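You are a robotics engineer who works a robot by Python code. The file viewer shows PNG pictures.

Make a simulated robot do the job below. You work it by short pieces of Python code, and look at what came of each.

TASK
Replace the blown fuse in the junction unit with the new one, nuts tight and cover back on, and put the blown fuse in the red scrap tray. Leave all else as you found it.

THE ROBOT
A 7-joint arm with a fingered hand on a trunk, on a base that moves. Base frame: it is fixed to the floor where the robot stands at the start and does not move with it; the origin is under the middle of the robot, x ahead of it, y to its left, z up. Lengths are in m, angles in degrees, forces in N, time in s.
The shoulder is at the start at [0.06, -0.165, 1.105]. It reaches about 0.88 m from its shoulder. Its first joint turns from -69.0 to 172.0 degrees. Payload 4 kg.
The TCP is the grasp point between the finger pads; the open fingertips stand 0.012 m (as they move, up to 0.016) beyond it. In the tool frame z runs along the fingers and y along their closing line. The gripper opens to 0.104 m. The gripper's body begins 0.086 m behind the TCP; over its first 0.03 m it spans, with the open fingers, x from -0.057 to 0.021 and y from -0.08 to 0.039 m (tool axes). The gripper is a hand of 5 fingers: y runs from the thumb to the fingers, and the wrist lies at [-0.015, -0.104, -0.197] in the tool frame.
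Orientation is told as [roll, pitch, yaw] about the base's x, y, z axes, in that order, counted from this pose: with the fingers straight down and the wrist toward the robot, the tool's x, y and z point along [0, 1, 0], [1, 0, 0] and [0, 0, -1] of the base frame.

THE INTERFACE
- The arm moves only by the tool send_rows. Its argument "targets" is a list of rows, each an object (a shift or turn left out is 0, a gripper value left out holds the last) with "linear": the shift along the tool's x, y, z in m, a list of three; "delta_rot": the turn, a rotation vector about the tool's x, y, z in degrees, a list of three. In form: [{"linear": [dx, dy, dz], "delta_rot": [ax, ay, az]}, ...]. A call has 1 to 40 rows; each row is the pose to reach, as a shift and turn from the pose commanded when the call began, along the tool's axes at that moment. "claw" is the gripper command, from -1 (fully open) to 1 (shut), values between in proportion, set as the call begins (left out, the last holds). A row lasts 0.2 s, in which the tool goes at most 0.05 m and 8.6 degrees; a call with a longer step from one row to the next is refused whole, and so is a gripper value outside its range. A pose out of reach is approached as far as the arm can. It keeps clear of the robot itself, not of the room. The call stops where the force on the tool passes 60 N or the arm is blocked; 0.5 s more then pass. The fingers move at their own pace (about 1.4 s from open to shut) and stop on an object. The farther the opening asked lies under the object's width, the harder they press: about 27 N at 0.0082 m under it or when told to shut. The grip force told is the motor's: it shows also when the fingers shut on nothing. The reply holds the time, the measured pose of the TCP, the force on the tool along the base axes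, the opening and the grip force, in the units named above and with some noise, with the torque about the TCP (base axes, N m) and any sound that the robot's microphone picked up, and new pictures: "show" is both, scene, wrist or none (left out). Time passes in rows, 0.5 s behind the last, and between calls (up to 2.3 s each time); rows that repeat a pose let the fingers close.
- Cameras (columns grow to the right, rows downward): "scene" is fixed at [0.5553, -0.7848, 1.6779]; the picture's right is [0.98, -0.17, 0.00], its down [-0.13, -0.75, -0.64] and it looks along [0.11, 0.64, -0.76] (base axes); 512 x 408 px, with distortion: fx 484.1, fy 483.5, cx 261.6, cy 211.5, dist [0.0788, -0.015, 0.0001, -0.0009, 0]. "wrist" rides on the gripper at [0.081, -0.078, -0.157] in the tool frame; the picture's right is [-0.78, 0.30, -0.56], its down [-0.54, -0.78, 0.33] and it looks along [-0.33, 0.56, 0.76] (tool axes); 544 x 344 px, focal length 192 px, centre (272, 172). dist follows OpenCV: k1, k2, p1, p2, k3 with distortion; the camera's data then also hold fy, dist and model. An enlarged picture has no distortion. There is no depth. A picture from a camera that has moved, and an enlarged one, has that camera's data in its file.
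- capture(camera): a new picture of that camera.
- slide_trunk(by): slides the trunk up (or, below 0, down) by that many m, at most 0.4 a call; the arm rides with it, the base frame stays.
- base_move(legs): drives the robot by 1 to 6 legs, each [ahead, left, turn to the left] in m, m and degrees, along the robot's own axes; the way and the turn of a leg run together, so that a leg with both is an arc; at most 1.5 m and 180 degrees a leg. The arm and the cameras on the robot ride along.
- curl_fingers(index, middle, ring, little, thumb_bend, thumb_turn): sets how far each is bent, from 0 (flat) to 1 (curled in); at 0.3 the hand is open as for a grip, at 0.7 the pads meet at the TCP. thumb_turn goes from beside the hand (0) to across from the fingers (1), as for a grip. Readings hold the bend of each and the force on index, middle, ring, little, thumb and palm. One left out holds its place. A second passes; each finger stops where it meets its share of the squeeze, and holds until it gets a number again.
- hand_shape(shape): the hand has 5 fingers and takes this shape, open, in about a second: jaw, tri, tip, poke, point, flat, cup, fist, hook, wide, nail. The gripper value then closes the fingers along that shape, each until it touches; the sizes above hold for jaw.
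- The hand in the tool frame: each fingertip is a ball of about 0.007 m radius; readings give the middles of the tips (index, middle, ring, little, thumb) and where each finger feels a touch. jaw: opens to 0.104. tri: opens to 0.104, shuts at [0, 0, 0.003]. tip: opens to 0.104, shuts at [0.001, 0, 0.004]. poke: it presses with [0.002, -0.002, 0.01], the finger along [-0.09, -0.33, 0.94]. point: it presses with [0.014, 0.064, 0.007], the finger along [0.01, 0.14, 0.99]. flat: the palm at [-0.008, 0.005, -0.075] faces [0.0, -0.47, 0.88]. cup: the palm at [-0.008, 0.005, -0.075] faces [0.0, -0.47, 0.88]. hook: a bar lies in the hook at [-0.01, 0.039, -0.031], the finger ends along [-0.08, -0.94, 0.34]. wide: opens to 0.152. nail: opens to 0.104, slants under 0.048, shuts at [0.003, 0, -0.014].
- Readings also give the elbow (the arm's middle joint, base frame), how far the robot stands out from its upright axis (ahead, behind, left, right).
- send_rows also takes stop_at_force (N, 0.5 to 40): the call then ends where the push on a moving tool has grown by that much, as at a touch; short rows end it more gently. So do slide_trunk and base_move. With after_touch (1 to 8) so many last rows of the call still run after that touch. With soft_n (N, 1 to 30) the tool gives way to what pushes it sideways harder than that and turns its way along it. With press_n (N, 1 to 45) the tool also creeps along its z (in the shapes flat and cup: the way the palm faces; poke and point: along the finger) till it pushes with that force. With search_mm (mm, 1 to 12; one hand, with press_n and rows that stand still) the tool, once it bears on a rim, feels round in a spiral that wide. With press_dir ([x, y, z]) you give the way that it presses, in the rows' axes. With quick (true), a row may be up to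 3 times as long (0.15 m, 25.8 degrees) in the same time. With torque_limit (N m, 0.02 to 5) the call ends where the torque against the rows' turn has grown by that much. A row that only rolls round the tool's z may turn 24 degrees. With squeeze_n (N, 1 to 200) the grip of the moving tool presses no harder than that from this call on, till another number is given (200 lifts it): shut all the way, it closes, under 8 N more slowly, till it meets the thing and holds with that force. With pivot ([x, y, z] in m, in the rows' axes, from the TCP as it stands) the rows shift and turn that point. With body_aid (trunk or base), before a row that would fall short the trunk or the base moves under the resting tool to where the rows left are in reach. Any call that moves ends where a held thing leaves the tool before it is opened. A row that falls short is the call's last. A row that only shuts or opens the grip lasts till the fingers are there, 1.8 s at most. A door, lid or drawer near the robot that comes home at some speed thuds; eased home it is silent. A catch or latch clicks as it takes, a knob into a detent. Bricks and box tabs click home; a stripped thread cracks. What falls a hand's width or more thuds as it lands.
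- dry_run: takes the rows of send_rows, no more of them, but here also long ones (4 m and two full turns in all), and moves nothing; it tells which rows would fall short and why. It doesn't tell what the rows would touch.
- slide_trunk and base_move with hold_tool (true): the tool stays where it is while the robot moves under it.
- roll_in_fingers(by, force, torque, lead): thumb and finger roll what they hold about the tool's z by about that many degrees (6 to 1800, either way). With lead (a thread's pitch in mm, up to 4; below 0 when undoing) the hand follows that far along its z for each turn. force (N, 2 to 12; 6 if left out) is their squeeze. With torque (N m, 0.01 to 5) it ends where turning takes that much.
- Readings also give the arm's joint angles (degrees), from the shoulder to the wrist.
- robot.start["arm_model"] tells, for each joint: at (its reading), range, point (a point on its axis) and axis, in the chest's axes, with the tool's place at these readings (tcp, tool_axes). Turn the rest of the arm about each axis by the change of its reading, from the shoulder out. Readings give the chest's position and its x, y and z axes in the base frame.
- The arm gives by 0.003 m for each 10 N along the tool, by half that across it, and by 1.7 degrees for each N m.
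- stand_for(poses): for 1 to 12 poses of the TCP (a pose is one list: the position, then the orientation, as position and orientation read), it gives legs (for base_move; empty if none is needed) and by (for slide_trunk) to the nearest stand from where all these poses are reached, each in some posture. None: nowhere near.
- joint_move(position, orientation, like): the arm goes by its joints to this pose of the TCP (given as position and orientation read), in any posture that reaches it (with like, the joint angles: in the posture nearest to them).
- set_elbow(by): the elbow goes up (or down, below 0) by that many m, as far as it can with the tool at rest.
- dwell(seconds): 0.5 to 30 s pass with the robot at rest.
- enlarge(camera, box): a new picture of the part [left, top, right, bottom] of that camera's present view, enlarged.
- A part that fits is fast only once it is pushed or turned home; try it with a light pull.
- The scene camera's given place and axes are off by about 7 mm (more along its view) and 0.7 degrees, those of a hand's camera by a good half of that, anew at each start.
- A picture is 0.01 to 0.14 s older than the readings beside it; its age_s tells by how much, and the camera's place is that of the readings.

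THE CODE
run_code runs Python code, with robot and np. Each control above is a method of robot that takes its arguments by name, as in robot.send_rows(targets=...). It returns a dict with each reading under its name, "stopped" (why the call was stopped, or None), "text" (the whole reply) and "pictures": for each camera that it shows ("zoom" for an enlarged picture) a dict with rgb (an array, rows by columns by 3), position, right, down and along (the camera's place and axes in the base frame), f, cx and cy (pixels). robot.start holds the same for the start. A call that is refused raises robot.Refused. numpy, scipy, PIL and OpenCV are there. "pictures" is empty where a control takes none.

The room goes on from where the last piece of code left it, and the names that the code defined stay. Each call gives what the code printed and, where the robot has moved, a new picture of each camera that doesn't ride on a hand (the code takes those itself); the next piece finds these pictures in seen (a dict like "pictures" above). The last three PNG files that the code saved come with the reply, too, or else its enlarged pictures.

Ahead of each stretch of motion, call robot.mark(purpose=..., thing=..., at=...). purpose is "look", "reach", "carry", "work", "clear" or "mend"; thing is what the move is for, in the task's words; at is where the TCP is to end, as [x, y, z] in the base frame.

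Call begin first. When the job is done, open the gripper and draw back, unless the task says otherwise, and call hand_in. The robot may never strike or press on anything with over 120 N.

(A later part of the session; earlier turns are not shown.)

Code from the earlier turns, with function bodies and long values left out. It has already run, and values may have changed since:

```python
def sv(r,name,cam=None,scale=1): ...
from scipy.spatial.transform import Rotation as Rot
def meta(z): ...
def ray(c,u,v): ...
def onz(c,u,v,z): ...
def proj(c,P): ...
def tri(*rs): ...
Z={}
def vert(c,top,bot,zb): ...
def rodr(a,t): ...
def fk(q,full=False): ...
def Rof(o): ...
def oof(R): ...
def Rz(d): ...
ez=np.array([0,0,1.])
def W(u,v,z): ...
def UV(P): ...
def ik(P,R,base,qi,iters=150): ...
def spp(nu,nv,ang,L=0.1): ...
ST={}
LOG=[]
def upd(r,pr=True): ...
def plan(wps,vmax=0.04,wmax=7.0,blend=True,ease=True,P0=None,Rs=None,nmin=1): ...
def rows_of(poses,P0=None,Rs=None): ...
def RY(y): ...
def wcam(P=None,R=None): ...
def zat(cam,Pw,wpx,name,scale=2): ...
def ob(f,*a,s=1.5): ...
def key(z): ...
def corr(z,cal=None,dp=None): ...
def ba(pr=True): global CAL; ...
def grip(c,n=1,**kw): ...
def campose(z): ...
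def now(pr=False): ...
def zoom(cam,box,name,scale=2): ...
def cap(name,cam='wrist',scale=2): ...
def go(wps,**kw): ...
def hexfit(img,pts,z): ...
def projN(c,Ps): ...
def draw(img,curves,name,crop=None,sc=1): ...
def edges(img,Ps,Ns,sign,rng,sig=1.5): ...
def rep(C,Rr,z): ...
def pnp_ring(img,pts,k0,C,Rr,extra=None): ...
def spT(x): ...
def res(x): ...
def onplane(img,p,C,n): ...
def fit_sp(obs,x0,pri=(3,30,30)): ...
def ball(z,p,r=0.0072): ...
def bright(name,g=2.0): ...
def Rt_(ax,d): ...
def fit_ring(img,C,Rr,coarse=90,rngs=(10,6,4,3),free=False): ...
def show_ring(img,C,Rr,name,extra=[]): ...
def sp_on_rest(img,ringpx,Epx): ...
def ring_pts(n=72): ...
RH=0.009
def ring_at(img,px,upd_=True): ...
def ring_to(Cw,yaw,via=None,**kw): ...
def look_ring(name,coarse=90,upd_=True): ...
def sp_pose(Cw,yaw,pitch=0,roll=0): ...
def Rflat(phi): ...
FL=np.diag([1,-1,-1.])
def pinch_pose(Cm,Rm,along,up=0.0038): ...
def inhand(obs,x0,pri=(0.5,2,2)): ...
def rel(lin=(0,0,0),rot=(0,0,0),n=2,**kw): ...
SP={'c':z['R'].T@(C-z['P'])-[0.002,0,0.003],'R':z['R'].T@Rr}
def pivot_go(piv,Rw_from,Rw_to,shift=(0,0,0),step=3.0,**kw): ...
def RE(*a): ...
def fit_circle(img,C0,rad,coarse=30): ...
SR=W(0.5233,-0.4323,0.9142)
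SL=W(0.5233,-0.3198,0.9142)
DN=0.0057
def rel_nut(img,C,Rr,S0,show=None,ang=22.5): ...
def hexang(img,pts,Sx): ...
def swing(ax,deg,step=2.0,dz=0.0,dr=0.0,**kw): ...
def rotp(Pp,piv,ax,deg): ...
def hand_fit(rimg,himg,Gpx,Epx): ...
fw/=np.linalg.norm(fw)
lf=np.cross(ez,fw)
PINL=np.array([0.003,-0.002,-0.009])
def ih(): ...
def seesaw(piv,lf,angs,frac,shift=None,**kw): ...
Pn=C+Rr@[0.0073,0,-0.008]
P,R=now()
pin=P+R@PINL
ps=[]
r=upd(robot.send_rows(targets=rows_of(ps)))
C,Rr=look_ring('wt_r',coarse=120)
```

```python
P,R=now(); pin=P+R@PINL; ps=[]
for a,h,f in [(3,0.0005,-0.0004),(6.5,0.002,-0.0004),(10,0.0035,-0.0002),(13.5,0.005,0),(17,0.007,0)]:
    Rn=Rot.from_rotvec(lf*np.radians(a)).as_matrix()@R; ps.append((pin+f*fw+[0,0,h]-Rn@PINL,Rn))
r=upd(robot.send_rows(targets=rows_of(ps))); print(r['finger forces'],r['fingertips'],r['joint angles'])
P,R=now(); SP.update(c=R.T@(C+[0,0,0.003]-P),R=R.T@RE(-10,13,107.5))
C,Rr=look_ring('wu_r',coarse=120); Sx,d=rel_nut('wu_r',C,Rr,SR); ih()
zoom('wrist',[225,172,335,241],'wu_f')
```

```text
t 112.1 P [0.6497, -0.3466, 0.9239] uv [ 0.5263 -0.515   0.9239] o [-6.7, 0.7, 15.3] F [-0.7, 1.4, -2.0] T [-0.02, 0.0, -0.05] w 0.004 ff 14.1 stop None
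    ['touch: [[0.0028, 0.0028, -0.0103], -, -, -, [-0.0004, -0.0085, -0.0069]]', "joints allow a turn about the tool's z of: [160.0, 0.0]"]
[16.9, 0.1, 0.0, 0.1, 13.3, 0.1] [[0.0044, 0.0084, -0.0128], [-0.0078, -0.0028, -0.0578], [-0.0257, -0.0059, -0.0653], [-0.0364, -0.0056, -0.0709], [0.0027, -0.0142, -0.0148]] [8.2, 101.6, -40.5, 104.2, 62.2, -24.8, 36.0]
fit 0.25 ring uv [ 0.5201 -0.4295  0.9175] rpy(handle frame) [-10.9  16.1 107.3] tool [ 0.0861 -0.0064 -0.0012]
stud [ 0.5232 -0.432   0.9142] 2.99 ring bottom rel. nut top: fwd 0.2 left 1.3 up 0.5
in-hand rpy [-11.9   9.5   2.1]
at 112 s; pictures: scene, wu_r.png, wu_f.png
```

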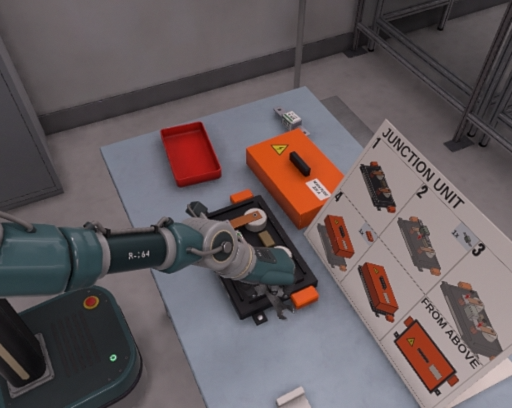

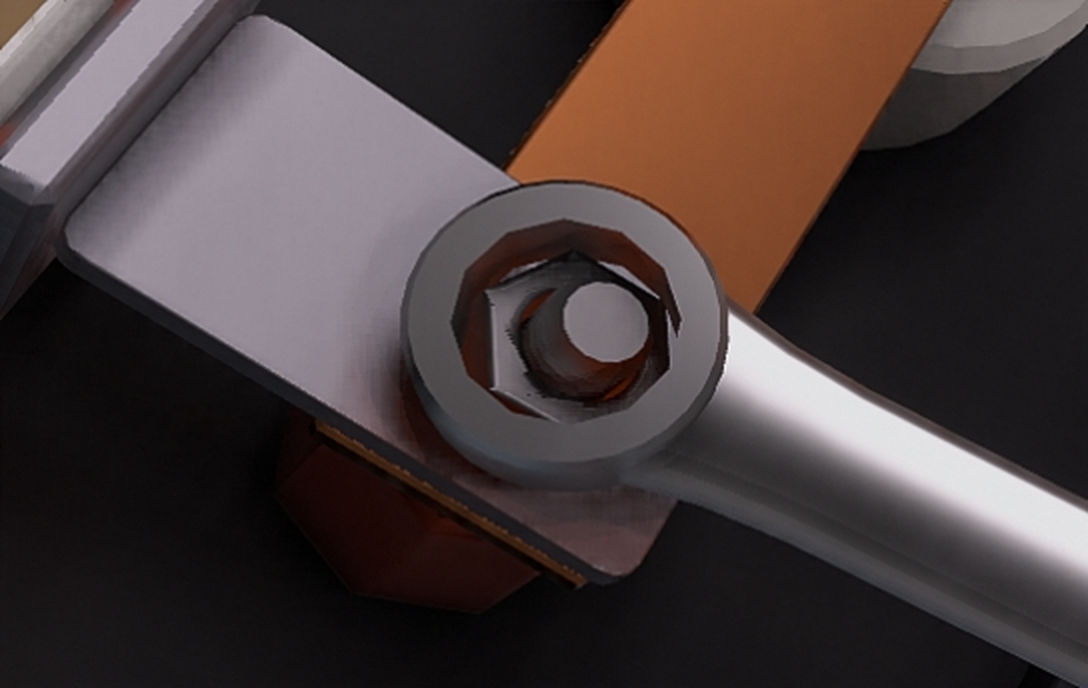

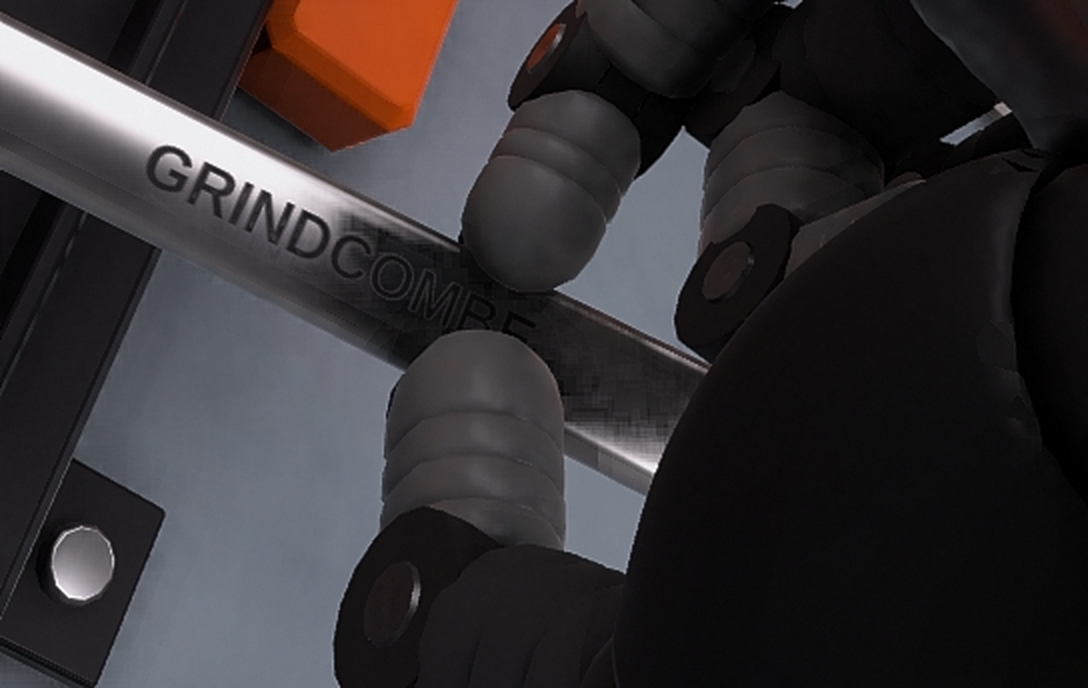

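```python
import inspect
C,Rr=look_ring('r0')
Sx,d=rel_nut('r0',C,Rr,SR,show='r0s',ang=46)
ih()
cap('w0'); 
zat('scene',SR,110,'s0')
```

```text
fit 0.25 ring uv [ 0.5201 -0.4295  0.9173] rpy(handle frame) [-11.6  15.6 107.2] tool [ 0.0861 -0.0063 -0.0011]
stud [ 0.5231 -0.432   0.9142] 2.99 ring bottom rel. nut top: fwd 0.2 left 1.2 up 0.3
in-hand rpy [-12.5   9.    1.9]
at 112 s; pictures: r0s.png, w0.png, s0.png
```

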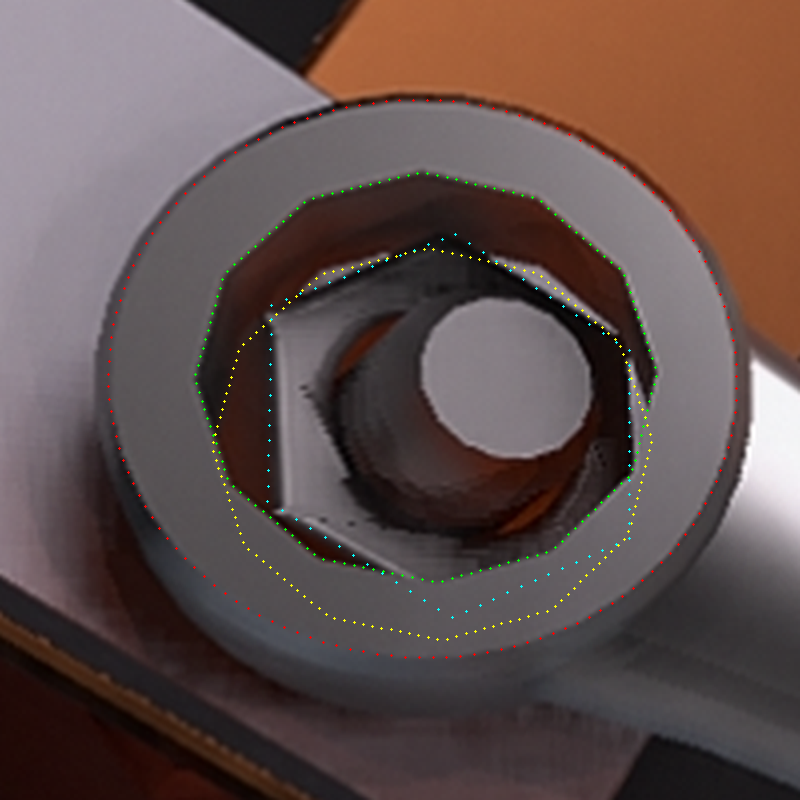

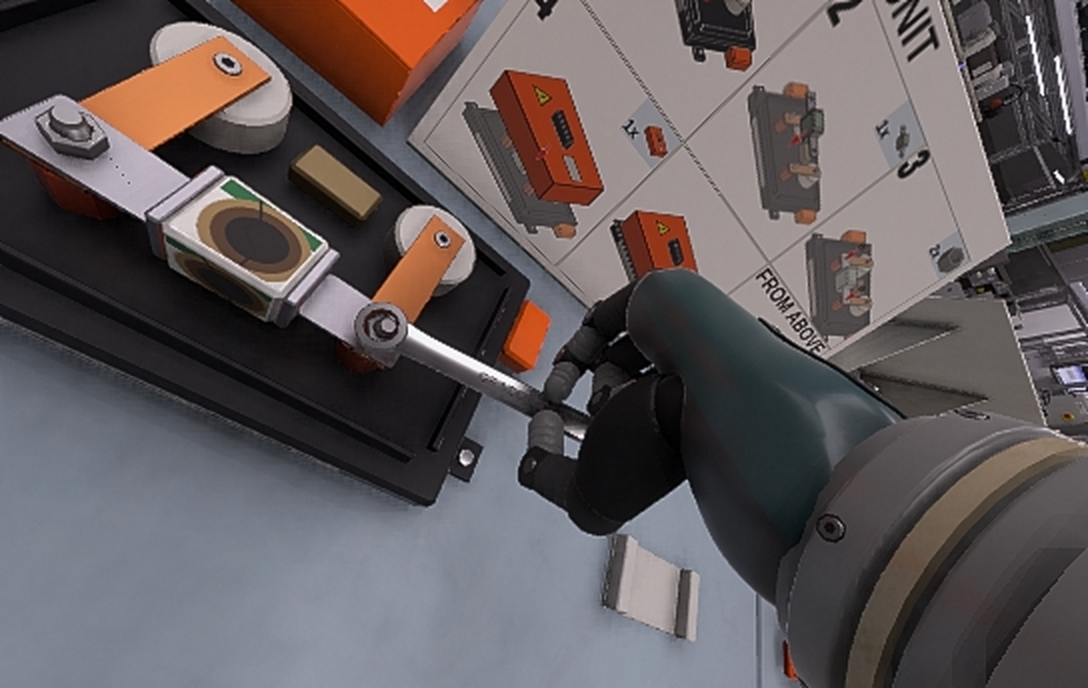

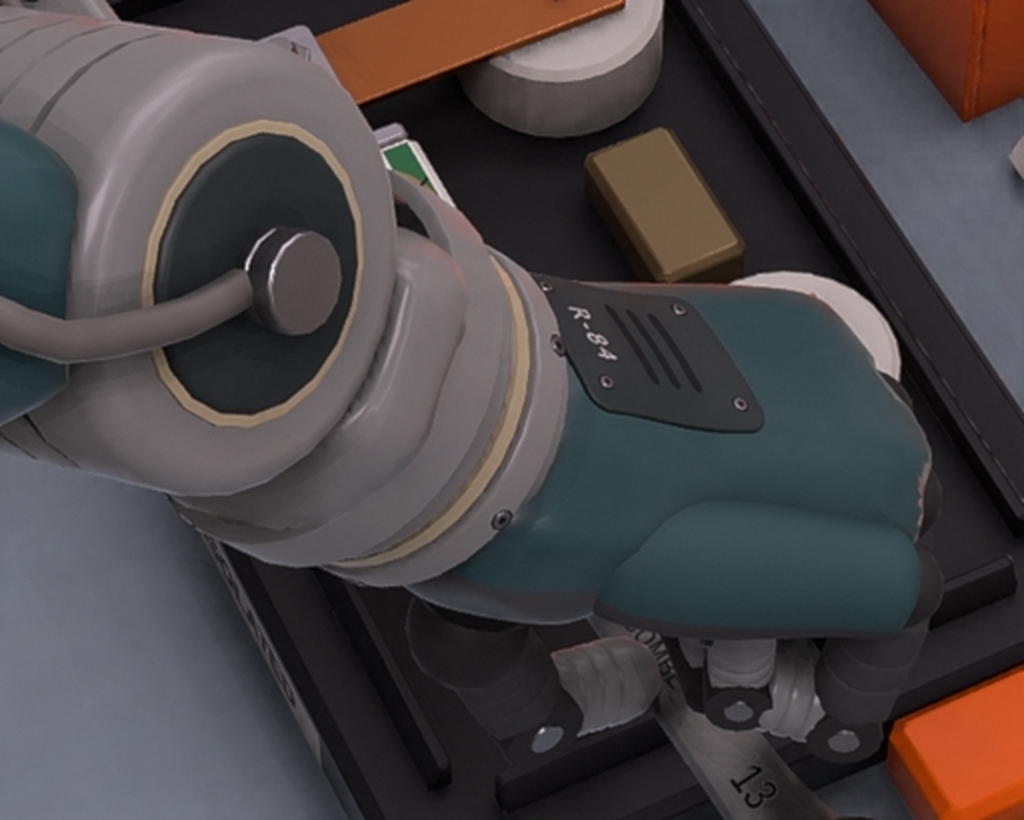

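```python
P,R=now()
robot.mark(purpose='carry',thing='spanner, off the right nut',at=[float(x) for x in P+[0,0,0.008]])
fw=Rr[:,0].copy();fw[2]=0;fw/=np.linalg.norm(fw); lf=np.cross(ez,fw)
pin=P+R@PINL
Rd=Rot.from_rotvec(-lf*np.radians(3)).as_matrix()
r=pivot_go(pin,np.eye(3),Rd,shift=np.array([0,0,0.006]),step=0.75)
C,Rr=look_ring('r1',coarse=140)
Sx,d=rel_nut('r1',C,Rr,SR,show='r1s',ang=46)
ih()
```

```text
t 113.2 P [0.6493, -0.3459, 0.9295] uv [ 0.5261 -0.5142  0.9295] o [-4.4, 1.0, 15.5] F [-1.1, 5.6, -3.8] T [-0.1, -0.02, 0.0] w 0.0037 ff 13.3 stop None
    ['touch: [[0.0039, 0.003, -0.0109], -, -, -, [0.0032, -0.0095, -0.0068]]', "joints allow a turn about the tool's z of: [0.0, 0.0]"]
    [15.9, 0.0, 0.0, 0.0, 12.7, 0.0] [0.0044, 0.0084, -0.0128] [0.0027, -0.0142, -0.0148]
fit 0.25 ring uv [ 0.5207 -0.43    0.9172] rpy(handle frame) [-14.4  18.2 107.4] tool [ 0.0856 -0.0059  0.0066]
stud [ 0.5237 -0.4328  0.9142] 2.99 ring bottom rel. nut top: fwd 0.2 left 0.8 up 0.4
in-hand rpy [-15.5  14.    1.8]
at 113 s; pictures: scene, r1.png, r1s.png
```

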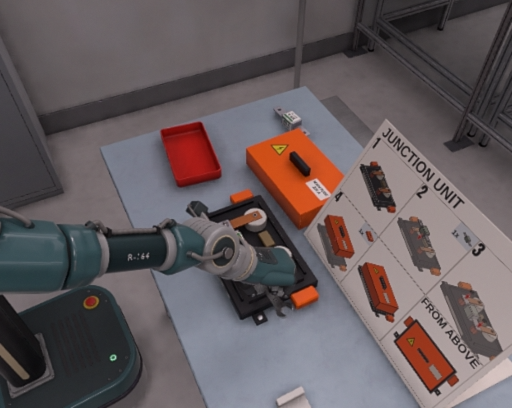

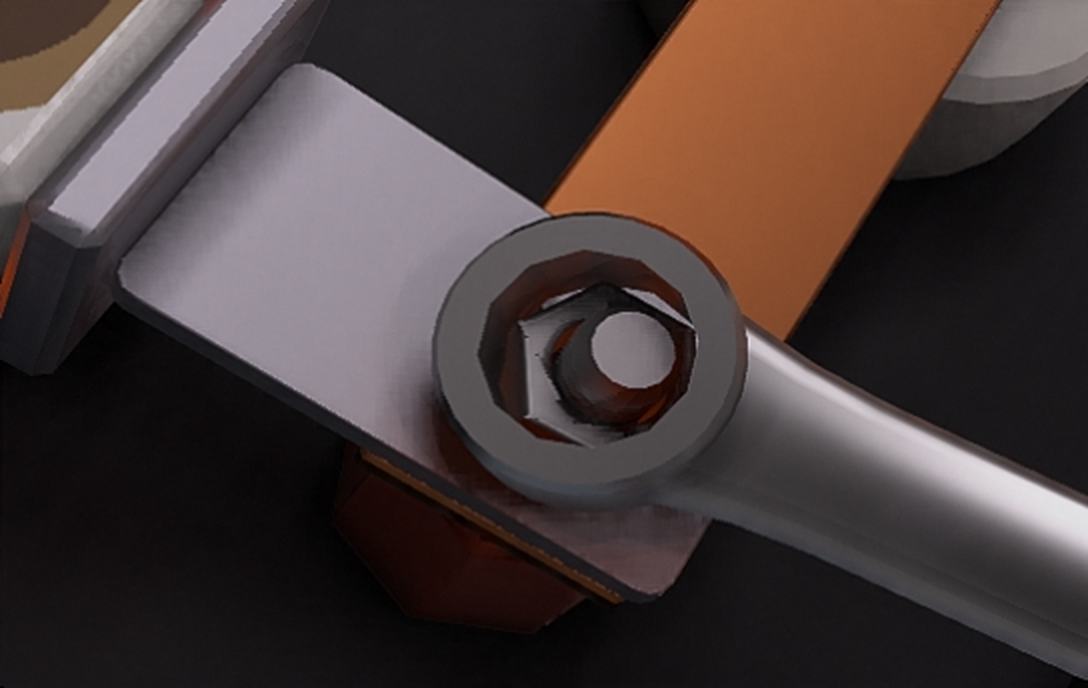

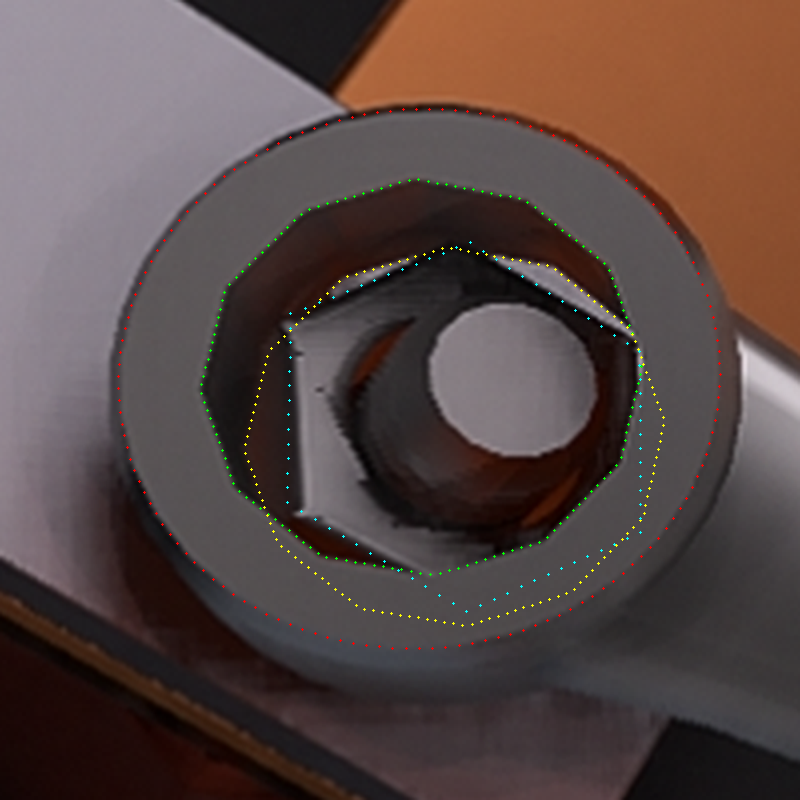

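```python
P,R=now()
robot.mark(purpose='carry',thing='spanner, off the right nut',at=[float(x) for x in P+fw*0.004+[0,0,0.003]])
ps=[(P+fw*0.0015+lf*0.0003,R),(P+fw*0.003+lf*0.0006,R),(P+fw*0.0036+lf*0.0007+[0,0,0.0015],R),(P+fw*0.004+lf*0.0007+[0,0,0.003],R)]
r=upd(robot.send_rows(targets=rows_of(ps)))
C,Rr=look_ring('r1',coarse=140)
Sx,d=rel_nut('r1',C,Rr,SR,show='r1s',ang=46)
ih()
```

```text
t 114.2 P [0.6494, -0.3454, 0.9336] uv [ 0.5264 -0.5138  0.9336] o [-4.0, 0.7, 15.4] F [0.1, 0.3, -0.2] T [0.01, 0.02, 0.05] w 0.0037 ff 13.6 stop None
    ['touch: [[0.0035, 0.0017, -0.0115], -, -, -, [0.0036, -0.0093, -0.007]]', "joints allow a turn about the tool's z of: [160.0, 0.0]"]
fit 0.24 ring uv [ 0.5179 -0.4273  0.9259] rpy(handle frame) [-23.3  15.3 106.8] tool [ 0.0857 -0.0067  0.0024]
stud [ 0.5218 -0.432   0.9142] 3.04 ring bottom rel. nut top: fwd 2.6 left 0.3 up 9.5
in-hand rpy [-24.3  11.4   1.3]
at 114 s; pictures: scene, r1.png, r1s.png
```

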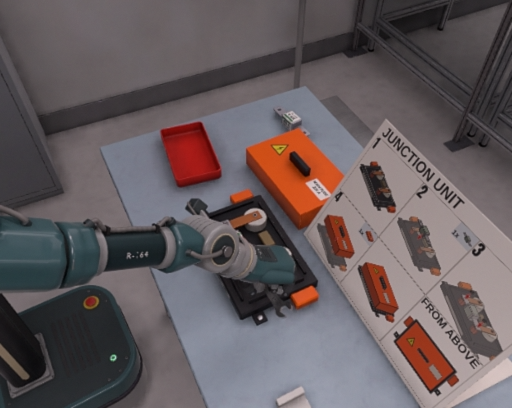

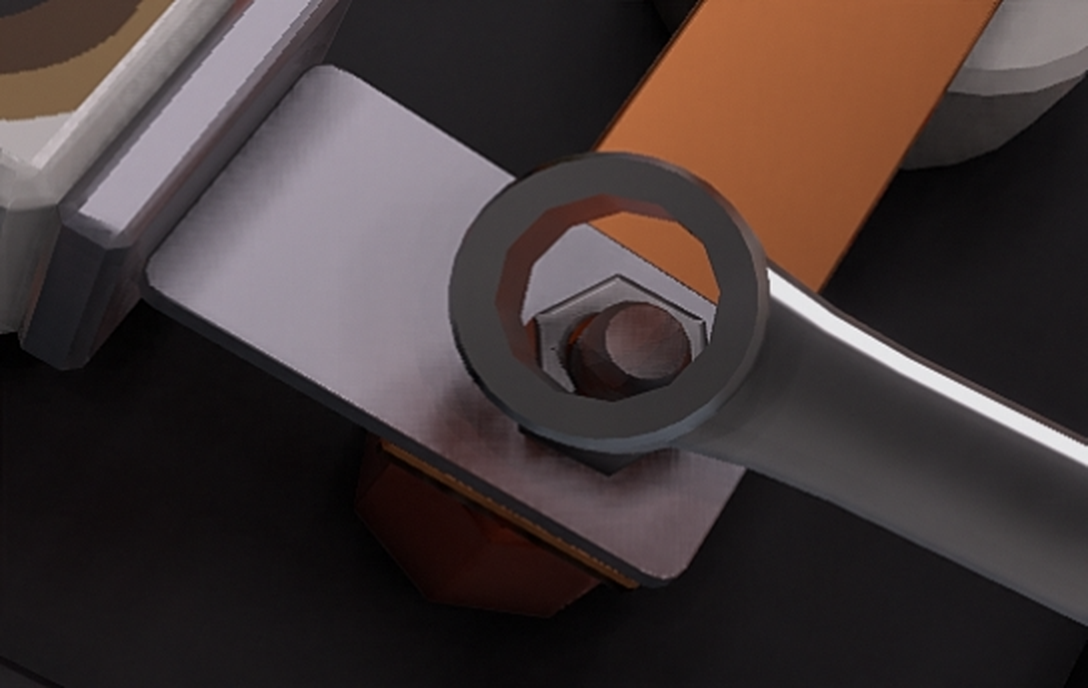

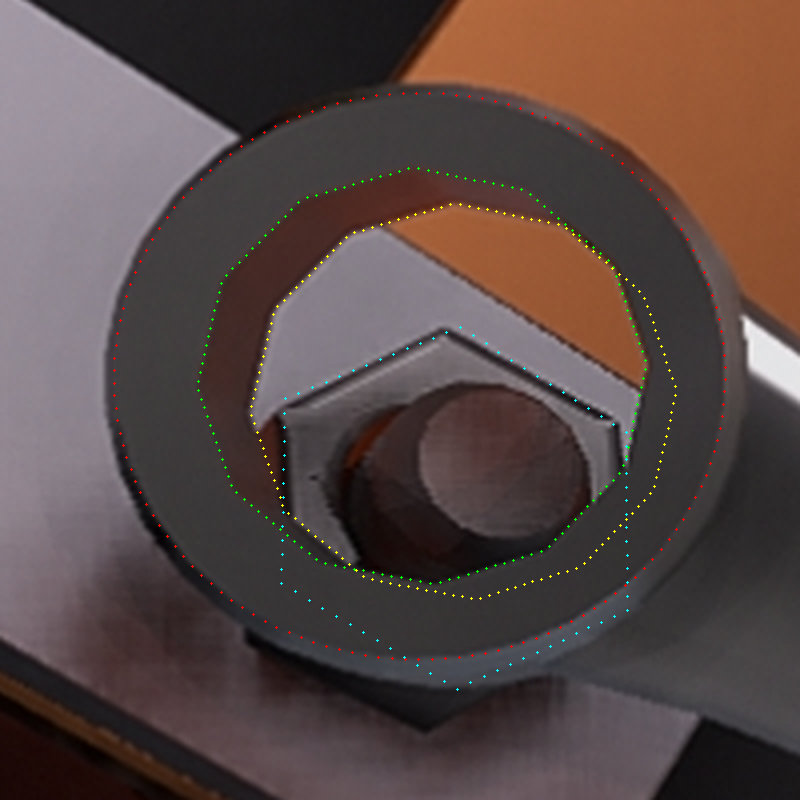

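```python
C,Rr=look_ring('r1',coarse=140); ih()
r=robot.capture(camera='wrist'); print(r['text'])
P,R=now()
zat('wrist',P+R@PINL,120,'pin')
for j in robot.start['arm_model']['joints'] if 'joints' in robot.start['arm_model'] else []: print(j)
print(robot.start['arm_model'])
```

```text
fit 0.87 ring uv [ 0.5221 -0.4288  0.9167] rpy(handle frame) [-21.5  27.8  98.3] tool [ 0.0848 -0.0023  0.0116]
in-hand rpy [-24.3  11.4   1.3]
taken
{'at': [118.77, 2.46, -74.71, 108.14, 86.53, -106.63, 104.07], 'range': [[-66.0, 170.0], [-23.0, 147.0], [-147.0, 147.0], [2.0, 144.0], [-164.0, 164.0], [-115.0, 115.0], [-172.0, 172.0]], 'point': [[0.0575, -0.0943, 0.0001], [0.0575, -0.1643, 0.0001], [0.1468, -0.1687, 0.0494], [0.3531, -0.1596, 0.1693], [0.3324, -0.0593, 0.189], [0.2543, 0.143, 0.208], [0.2876, 0.143, 0.1642]], 'axis': [[0.0, -1.0, 0.0006], [0.4832, -0.0005, -0.8755], [0.8747, -0.0427, 0.4828], [-0.476, -0.263, 0.8392], [-0.359, 0.9292, 0.0876], [0.7726, 0.2432, 0.5865], [0.6045, 0.0006, -0.7966]], 'slides': [False, False, False, False, False, False, False], 'tcp': [0.3594, 0.1581, 0.0112], 'tool_axes': [[-0.0005, 1.0, 0.0004], [1.0, 0.0005, 0.0034], [0.0034, 0.0004, -1.0]]}
at 114 s; pictures: r1.png, pin.png
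```

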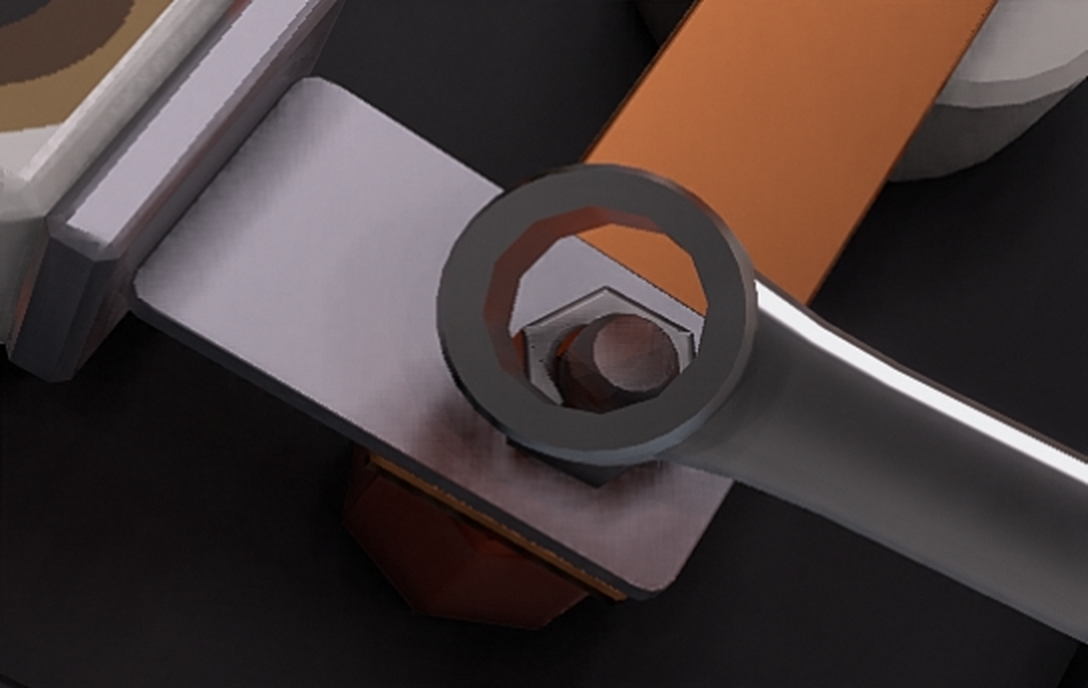

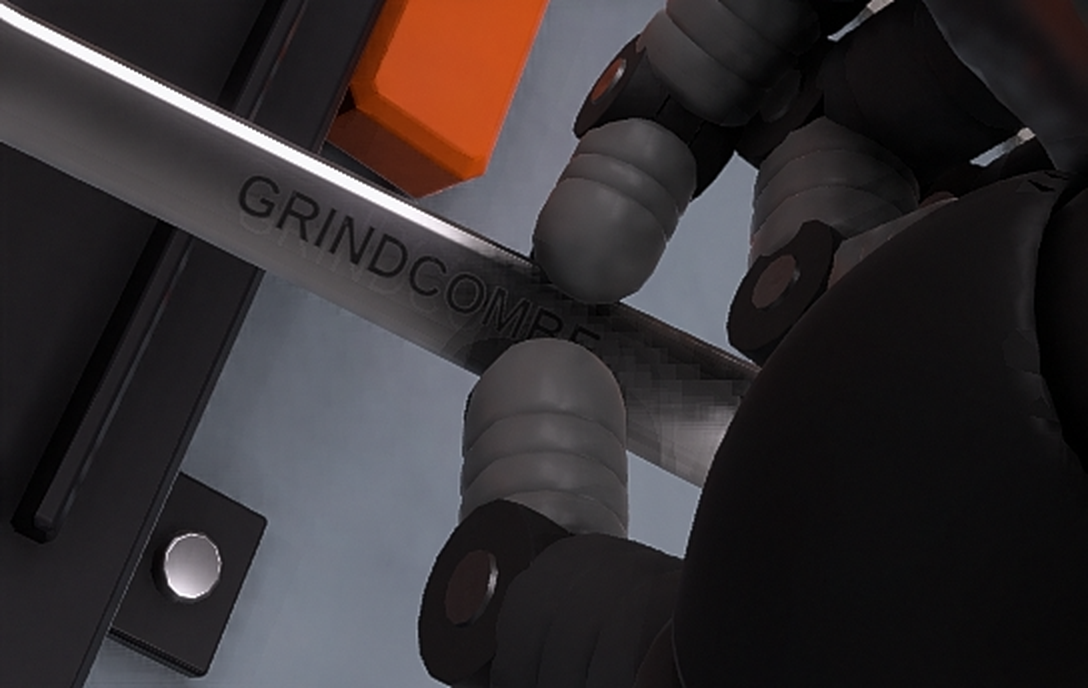

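```python
P,R=now()
print(SP['c'],RH)
rr=ST['r']; base=(rr['robot x, y, heading'][0],rr['robot x, y, heading'][1],rr['robot x, y, heading'][2],rr['chest position'][2])
def dry(wps,P0=None):
    now(); ps=plan(wps,0.15,25,True,False)
    t=robot.dry_run(targets=rows_of(ps))['text']; print(len(ps),t)
hov=SL+[0,0,0.022]
for yaw in (22.9,):
    for roll in (0,-12,-24):
        w1=sp_pose(W(0.515,-0.42,0.945),100,0,roll); w2=sp_pose(hov,yaw,-3,roll); w3=sp_pose(SL+[0,0,-0.004],yaw,0,roll); w4=sp_pose(SL+[0,0,-0.004],yaw+24,0,roll)
        print(yaw,roll,w2[0].round(3),oof(w2[1]).round(1))
        dry([w1,w2,w3,w4])
for l in LOG[-22:]: print(l['clock'],l['orientation'],l['wrist_force'],l['gripper_width'],l.get('touch'),l['finger forces'][0],l['finger forces'][4])
```

```text
[ 0.0857 -0.0067  0.0024] 0.009
22.9 0 [ 0.514 -0.191  0.917] [ 14.1  24.6 -67.1]
6 every row is in reach
fingertips at the last pose, as now bent (base frame): [[0.544, -0.228, 0.904], [0.536, -0.248, 0.946], [0.523, -0.26, 0.95], [0.515, -0.269, 0.953], [0.53, -0.215, 0.913]]
22.9 -12 [ 0.516 -0.194  0.917] [ 14.2  12.6 -67.7]
5 every row is in reach
fingertips at the last pose, as now bent (base frame): [[0.544, -0.228, 0.907], [0.53, -0.242, 0.949], [0.516, -0.254, 0.953], [0.508, -0.262, 0.956], [0.529, -0.215, 0.911]]
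22.9 -24 [ 0.517 -0.197  0.917] [ 14.4   0.6 -68.3]
5 every row is in reach
fingertips at the last pose, as now bent (base frame): [[0.545, -0.228, 0.909], [0.524, -0.236, 0.95], [0.51, -0.248, 0.953], [0.501, -0.256, 0.956], [0.529, -0.214, 0.909]]
78.3 [-0.1, -0.3, 17.3] [0.0, 1.0, -1.5] 0.0071 [[-0.0016, 0.004, -0.0073], None, None, None, [-0.0008, -0.0085, -0.0071]] 7.0 7.2
82.0 [2.5, 4.8, -5.3] [0.6, 0.3, 0.6] 0.0062 [[0.0003, 0.0057, -0.007], None, None, None, [-0.0021, -0.008, -0.0067]] 7.4 7.3
84.0 [7.5, -2.0, -13.0] [0.7, 0.0, -0.5] 0.006 [[0.0004, 0.0046, -0.0073], None, None, None, [-0.001, -0.0087, -0.0073]] 7.4 7.4
85.1 [9.3, -1.5, -12.1] [0.7, -0.1, -0.5] 0.0059 [[0.0001, 0.0052, -0.0067], None, None, None, [-0.0006, -0.0087, -0.007]] 6.9 6.9
86.9 [9.4, -0.9, -11.3] [0.0, 1.0, 0.3] 0.0 None 0.0 0.0
89.4 [20.9, -0.2, -2.1] [0.3, 0.0, -0.5] 0.0264 None 0.0 0.0
90.1 [20.9, -0.2, -2.1] [-0.8, -0.4, 0.5] 0.0264 None 0.0 0.0
91.8 [20.9, -0.2, -2.1] [0.3, -0.3, 1.1] 0.0071 [[0.0021, 0.0047, -0.0094], None, None, None, [0.0017, -0.0086, -0.0093]] 6.7 7.6
93.8 [8.2, 1.0, -6.5] [0.3, -0.1, 0.1] 0.007 [[0.0019, 0.0052, -0.0095], None, None, None, [0.0009, -0.0092, -0.0086]] 6.7 8.9
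94.8 [3.8, 1.6, -7.8] [-0.1, -0.1, -0.5] 0.007 [[0.0018, 0.0054, -0.0086], None, None, None, [0.0008, -0.0094, -0.0089]] 6.9 10.8
96.1 [-1.5, 2.2, -8.4] [-0.2, -0.1, 0.9] 0.0072 [[0.0032, 0.0058, -0.01], None, None, None, [0.002, -0.0089, -0.0089]] 7.7 9.0
98.0 [-1.6, 2.3, 1.4] [-0.5, -4.1, -0.4] 0.0056 [[0.0027, 0.0041, -0.0105], None, None, None, [0.0001, -0.0085, -0.0077]] 14.8 16.9
99.5 [-1.4, 2.3, 15.3] [-0.9, 0.0, -0.4] 0.0057 [[0.0029, 0.0046, -0.0103], None, None, None, [0.0004, -0.0088, -0.0081]] 15.2 12.9
101.4 [-2.3, 8.5, 15.6] [0.6, -0.5, -0.4] 0.0049 [[0.0034, 0.0037, -0.0079], None, None, None, [-0.0007, -0.0088, -0.0068]] 14.3 12.5
103.1 [11.5, 8.5, 17.5] [-0.2, 0.5, -1.5] 0.005 [[0.0071, 0.0041, -0.0099], None, None, None, [0.0, -0.0083, -0.0066]] 17.6 11.0
105.2 [14.6, 12.9, 18.1] [0.7, -0.4, 0.9] 0.0047 [[0.0034, 0.0033, -0.0109], None, None, None, [-0.0002, -0.0083, -0.0069]] 17.1 14.4
106.2 [14.0, 1.2, 15.8] [-0.7, 2.0, 1.1] 0.0041 [[0.002, 0.0038, -0.0084], None, None, None, [0.0001, -0.0084, -0.0069]] 22.1 14.7
108.1 [-2.1, 0.9, 15.6] [-1.6, 3.8, -3.0] 0.0037 [[0.0025, 0.004, -0.0091], None, None, None, [-0.0004, -0.0088, -0.0063]] 17.5 11.9
110.2 [9.8, 1.1, 15.6] [2.3, -2.8, -2.1] 0.0037 [[0.0046, 0.0041, -0.0086], None, None, None, [-0.0005, -0.0092, -0.0071]] 16.8 11.7
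112.1 [-6.7, 0.7, 15.3] [-0.7, 1.4, -2.0] 0.004 [[0.0028, 0.0028, -0.0103], None, None, None, [-0.0004, -0.0085, -0.0069]] 16.9 13.3
113.2 [-4.4, 1.0, 15.5] [-1.1, 5.6, -3.8] 0.0037 [[0.0039, 0.003, -0.0109], None, None, None, [0.0032, -0.0095, -0.0068]] 15.9 12.7
114.2 [-4.0, 0.7, 15.4] [0.1, 0.3, -0.2] 0.0037 [[0.0035, 0.0017, -0.0115], None, None, None, [0.0036, -0.0093, -0.007]] 14.7 13.4
at 114 s; pictures: scene
```

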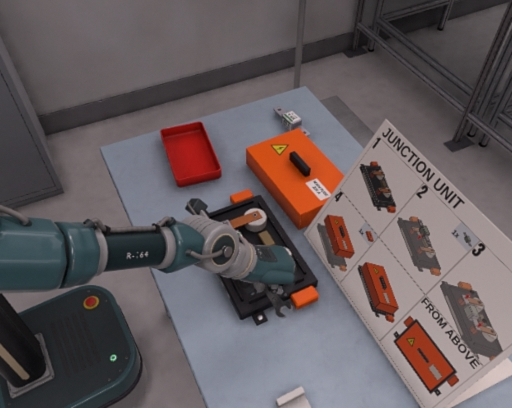

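```python
tgt=sp_pose(W(0.516,-0.4265,0.934),103,4,-12)
robot.mark(purpose='carry',thing='spanner, to the left nut',at=[float(x) for x in tgt[0]])
r=go([tgt],vmax=0.02,wmax=6)
print(r['finger forces'],r['fingertips'][0],r['fingertips'][4])
C,Rr=look_ring('r1',coarse=40); ih()
```

```text
t 115.6 P [0.6361, -0.3454, 0.9259] uv [ 0.5136 -0.51    0.9259] o [7.2, 12.5, 11.1] F [-0.4, -0.4, -0.6] T [0.02, 0.01, -0.02] w 0.0036 ff 13.9 stop None
    ['touch: [[0.0033, 0.0028, -0.0112], -, -, -, [0.0033, -0.0084, -0.0077]]', "joints allow a turn about the tool's z of: [190.0, -100.0]"]
    err mm [0.4 2.  1.3] q [5.0, 98.8, -32.0, 94.4, 100.7, -37.5, 9.6]
    settled err mm [0.  1.8 0.9] [ 0.11  0.23 -0.01]
[15.3, 0.0, 0.0, 0.0, 13.5, 0.0] [0.0035, 0.0075, -0.0133] [0.0015, -0.013, -0.0141]
fit 0.69 ring uv [ 0.5171 -0.4254  0.926 ] rpy(handle frame) [-11.8  20.7 102.4] tool [ 0.0841 -0.0041  0.0111]
in-hand rpy [-24.3  11.4   1.3]
at 116 s; pictures: scene, r1.png
```

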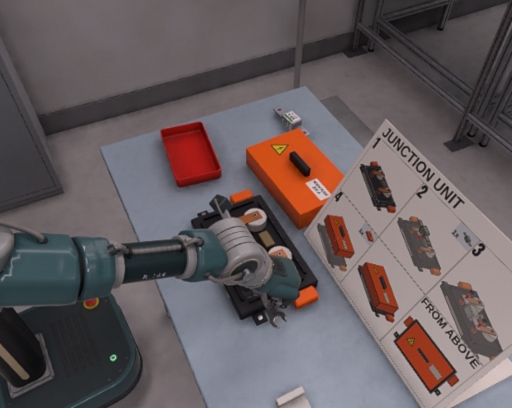

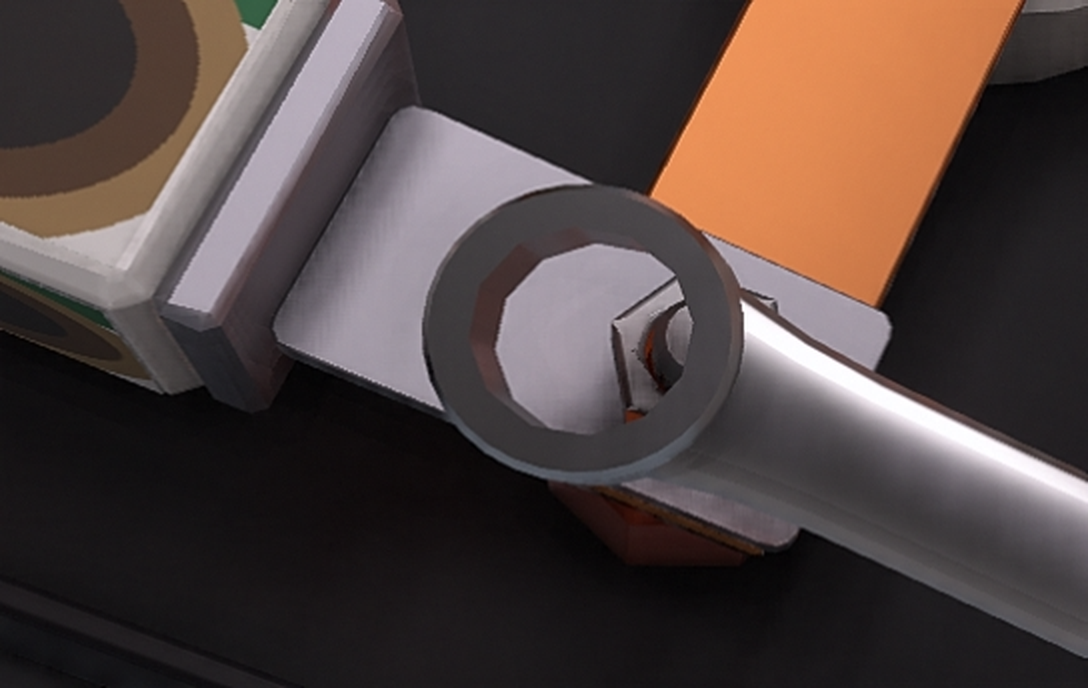

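```python
z=Z['r1']; C0=z['P']+z['R']@SP['c']; R0=z['R']@SP['R']
C,Rr,e=fit_ring('r1',C0,R0,coarse=0,rngs=(20,12,8,6,4,3,3)); print(e); rep(C,Rr,z)
show_ring('r1',C,Rr,'r1s',[])
```

```text
0.3930072853770639
ring uv [ 0.5151 -0.4254  0.9353] rpy(handle frame) [-13.4   5.  103.5] tool [ 0.085  -0.0081  0.0025]
at 116 s; pictures: r1s.png
```

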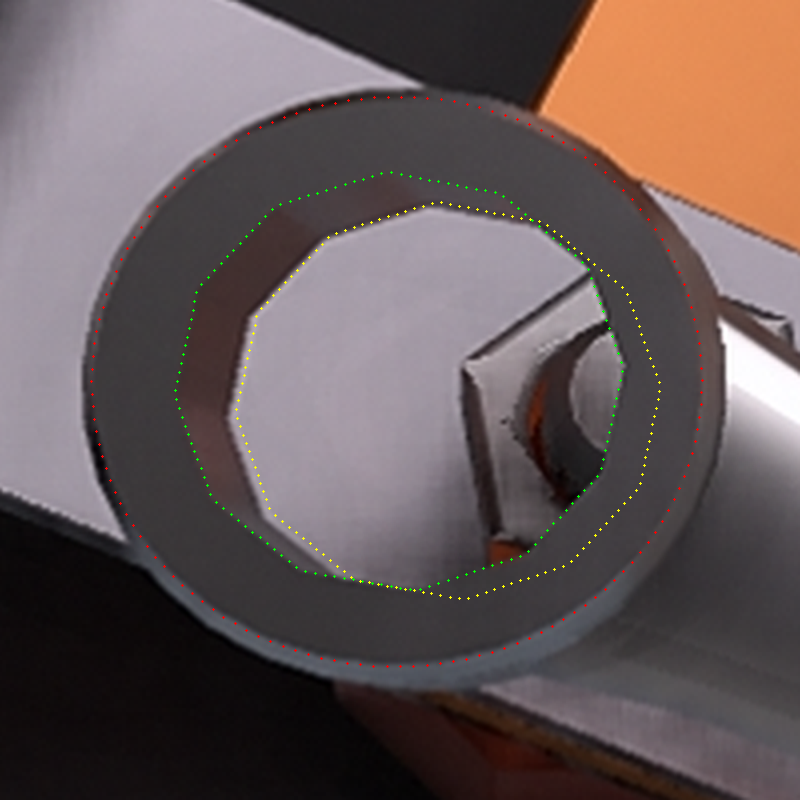

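```python
z=Z['r1']; SP.update(c=z['R'].T@(C-z['P']),R=z['R'].T@Rr); ih()
def look_ring(name,coarse=0,upd_=True):
    P,R=now(); C0=P+R@SP['c']; R0=R@SP['R']
    zat('wrist',C0-[0,0,0.004],90,name); best=None
    for co in sorted(set([0,18,coarse])):
        try:
            C,Rr,e=fit_ring(name,C0,R0,coarse=co,rngs=(20,12,8,6,4,3,3)); C,Rr,e=fit_ring(name,C,Rr,coarse=0,rngs=(6,5,4,3,3))
        except Exception as ex: continue
        if best is None or e<best[2]: best=(C,Rr,e)
    C,Rr,e=best; print('fit',round(e,2),end=' '); rep(C,Rr,Z[name]); z=Z[name]
    if upd_ and e<0.45: SP.update(c=z['R'].T@(C-z['P']),R=z['R'].T@Rr)
    return C,Rr
w1=sp_pose(W(0.517,-0.375,0.940),63,0,-6); w2=sp_pose(SL+[0,0,0.0155],22.9,-4,0)
robot.mark(purpose='carry',thing='spanner, to the left nut',at=[float(x) for x in w2[0]])
r=go([w1,w2],vmax=0.03,wmax=8)
print(r['finger forces'],r['fingertips'][0],r['fingertips'][4])
C,Rr=look_ring('r1',coarse=60); ih()
Sx,d=rel_nut('r1',C,Rr,SL,show='r1s',ang=22.9)
```

```text
in-hand rpy [-25.9  12.6   1.5]
t 118.4 P [0.5162, -0.1912, 0.9053] uv [ 0.4418 -0.3284  0.9053] o [16.7, 26.1, -66.4] F [-0.4, 0.0, -0.7] T [0.03, 0.0, -0.03] w 0.0036 ff 13.5 stop None
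    ['touch: [[0.0035, 0.0025, -0.012], -, -, -, [0.0032, -0.0093, -0.0071]]', "joints allow a turn about the tool's z of: [50.0, -80.0]"]
    err mm [ 0.7 -0.8 -1.5] q [6.2, 91.3, -34.7, 133.9, 51.0, -68.6, 149.4]
    settled err mm [-0.1 -2.1 -1.7] [ 0.05 -0.29  0.09]
[13.7, 0.1, 0.1, 0.0, 13.1, 0.1] [0.0035, 0.0075, -0.0133] [0.0015, -0.013, -0.0141]
fit 0.15 ring uv [ 0.5225 -0.3213  0.927 ] rpy(handle frame) [ 2.1 -5.1 23.7] tool [ 0.0847 -0.0077  0.0038]
in-hand rpy [-23.4  12.2   2.5]
stud [ 0.5231 -0.3202  0.9142] 2.98 ring bottom rel. nut top: fwd 0.1 left -0.7 up 9.5
at 118 s; pictures: scene, r1.png, r1s.png
```

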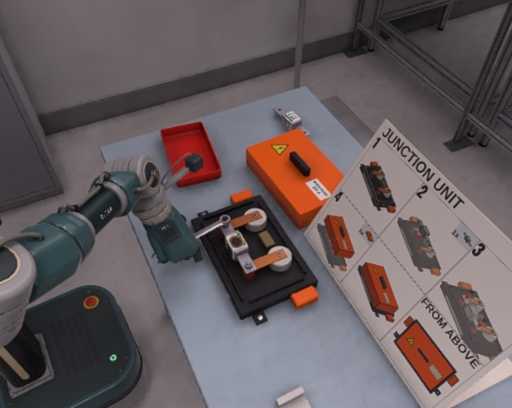

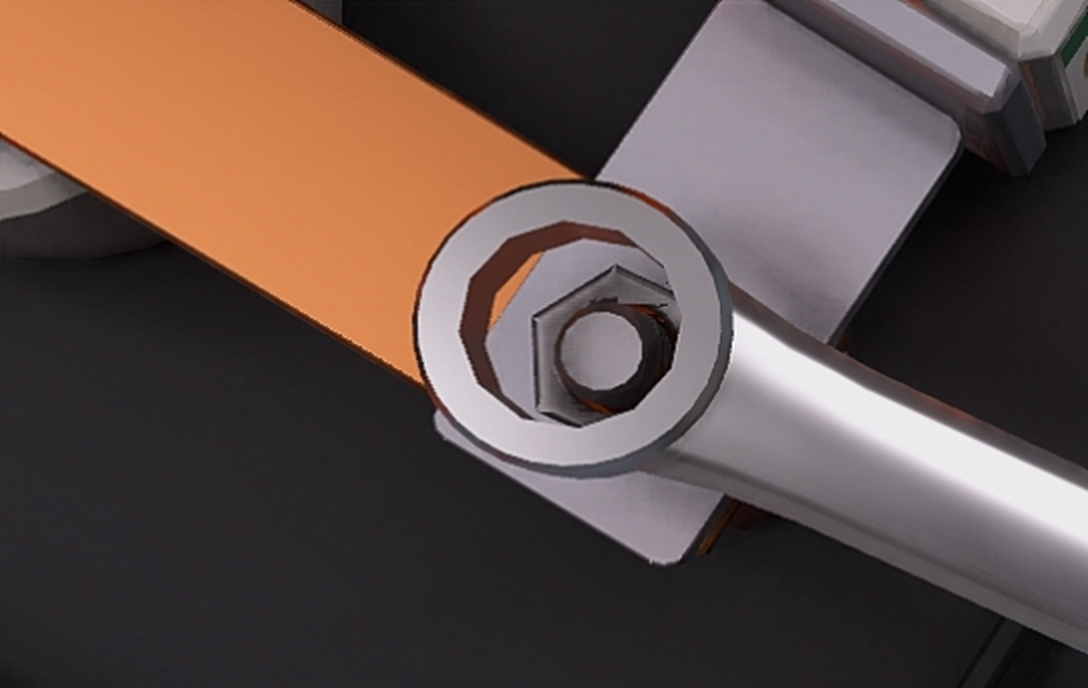

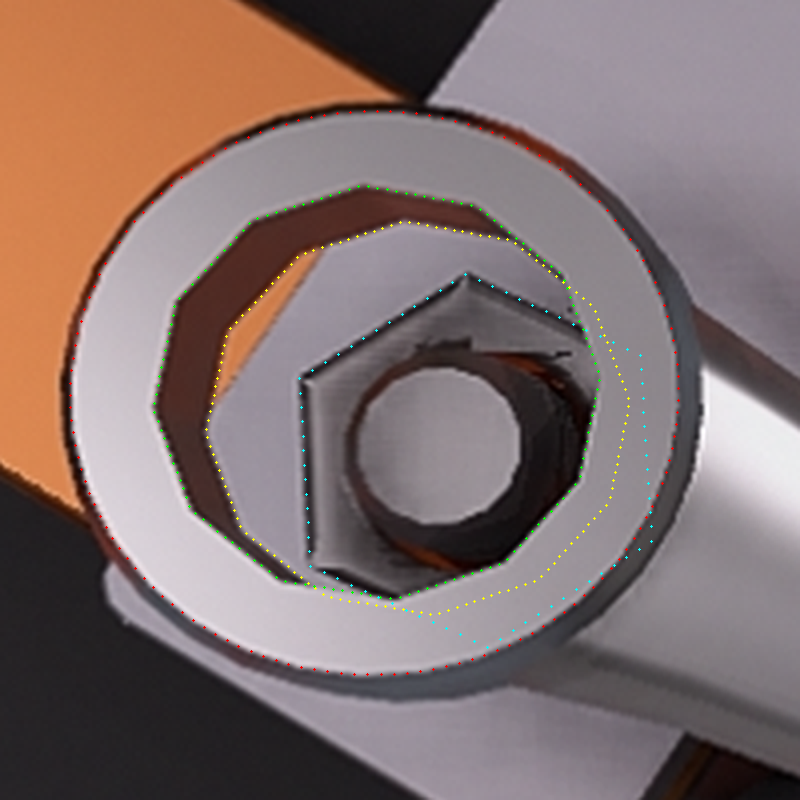

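```python
def ring_path(C,Rr,Sx,steps,**kw):
    """steps: list of (fwd,left,up in mm of ring bottom rel. nut top, (roll,pitch,yaw)); moves rigidly"""
    P,R=now(); Cb=C+Rr@[0,0,-RH]; ps=[]
    z=Z[LASTIMG]; P,R=z['P'],z['R']; ST['P'],ST['R']=P.copy(),R.copy()
    for f_,l_,u_,rpy in steps:
        Rn=RE(*rpy); a=np.radians(rpy[2]); fw=np.array([np.cos(a),np.sin(a),0]); lf=np.cross(ez,fw)
        Cn=Sx-[0,0,DN]+(fw*f_+lf*l_+ez*u_)*1e-3; D=Rn@Rr.T
        ps.append((Cn+D@(P-Cb),D@R))
    r=upd(robot.send_rows(targets=rows_of(ps),**kw)); print('   ',r['finger forces'],r['fingertips'][0],r['fingertips'][4]); return r
LASTIMG='r1'
robot.mark(purpose='carry',thing='spanner, onto the left nut',at=[float(x) for x in ST['P']-[0,0,0.008]])
r=ring_path(C,Rr,Sx,[(0,0,6,(1,-4,23.2)),(0,0,3,(0,-3,22.9)),(0,0,1,(0,-3,22.9)),(0,0,-0.5,(0,-2.5,22.9)),(0,0,-2,(0,-2,22.9)),(0,0,-3.5,(0,-1.5,22.9))],stop_at_force=4)
C,Rr=look_ring('r1',coarse=60); ih()
Sx,d=rel_nut('r1',C,Rr,SL,show='r1s',ang=22.9)
```

```text
t 120.4 P [0.5146, -0.1898, 0.8964] uv [ 0.4406 -0.3266  0.8964] o [12.7, 23.7, -68.9] F [-0.3, -0.6, -0.3] T [0.02, 0.03, -0.02] w 0.0001 ff 7.8 stop stopped in row 6: the held thing left the tool; the commanded pose is now the measured one
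    ["joints allow a turn about the tool's z of: [50.0, -80.0]", 'stopped in row 6: the held thing left the tool; the commanded pose is now the measured one']
    [0.0, 0.0, 0.0, 0.0, 0.1, 0.1] [0.004, 0.006, -0.0118] [0.0024, -0.0062, -0.0155]
fit 0.29 ring uv [ 0.5171 -0.3204  0.9165] rpy(handle frame) [-4.8 -1.7 11.1] tool [ 0.0815 -0.0075 -0.0005]
in-hand rpy [-30.2   7.1  -8.2]
stud [ 0.5216 -0.3195  0.9142] 2.97 ring bottom rel. nut top: fwd -4.1 left -2.0 up -1.0
at 120 s; pictures: scene, r1.png, r1s.png
```

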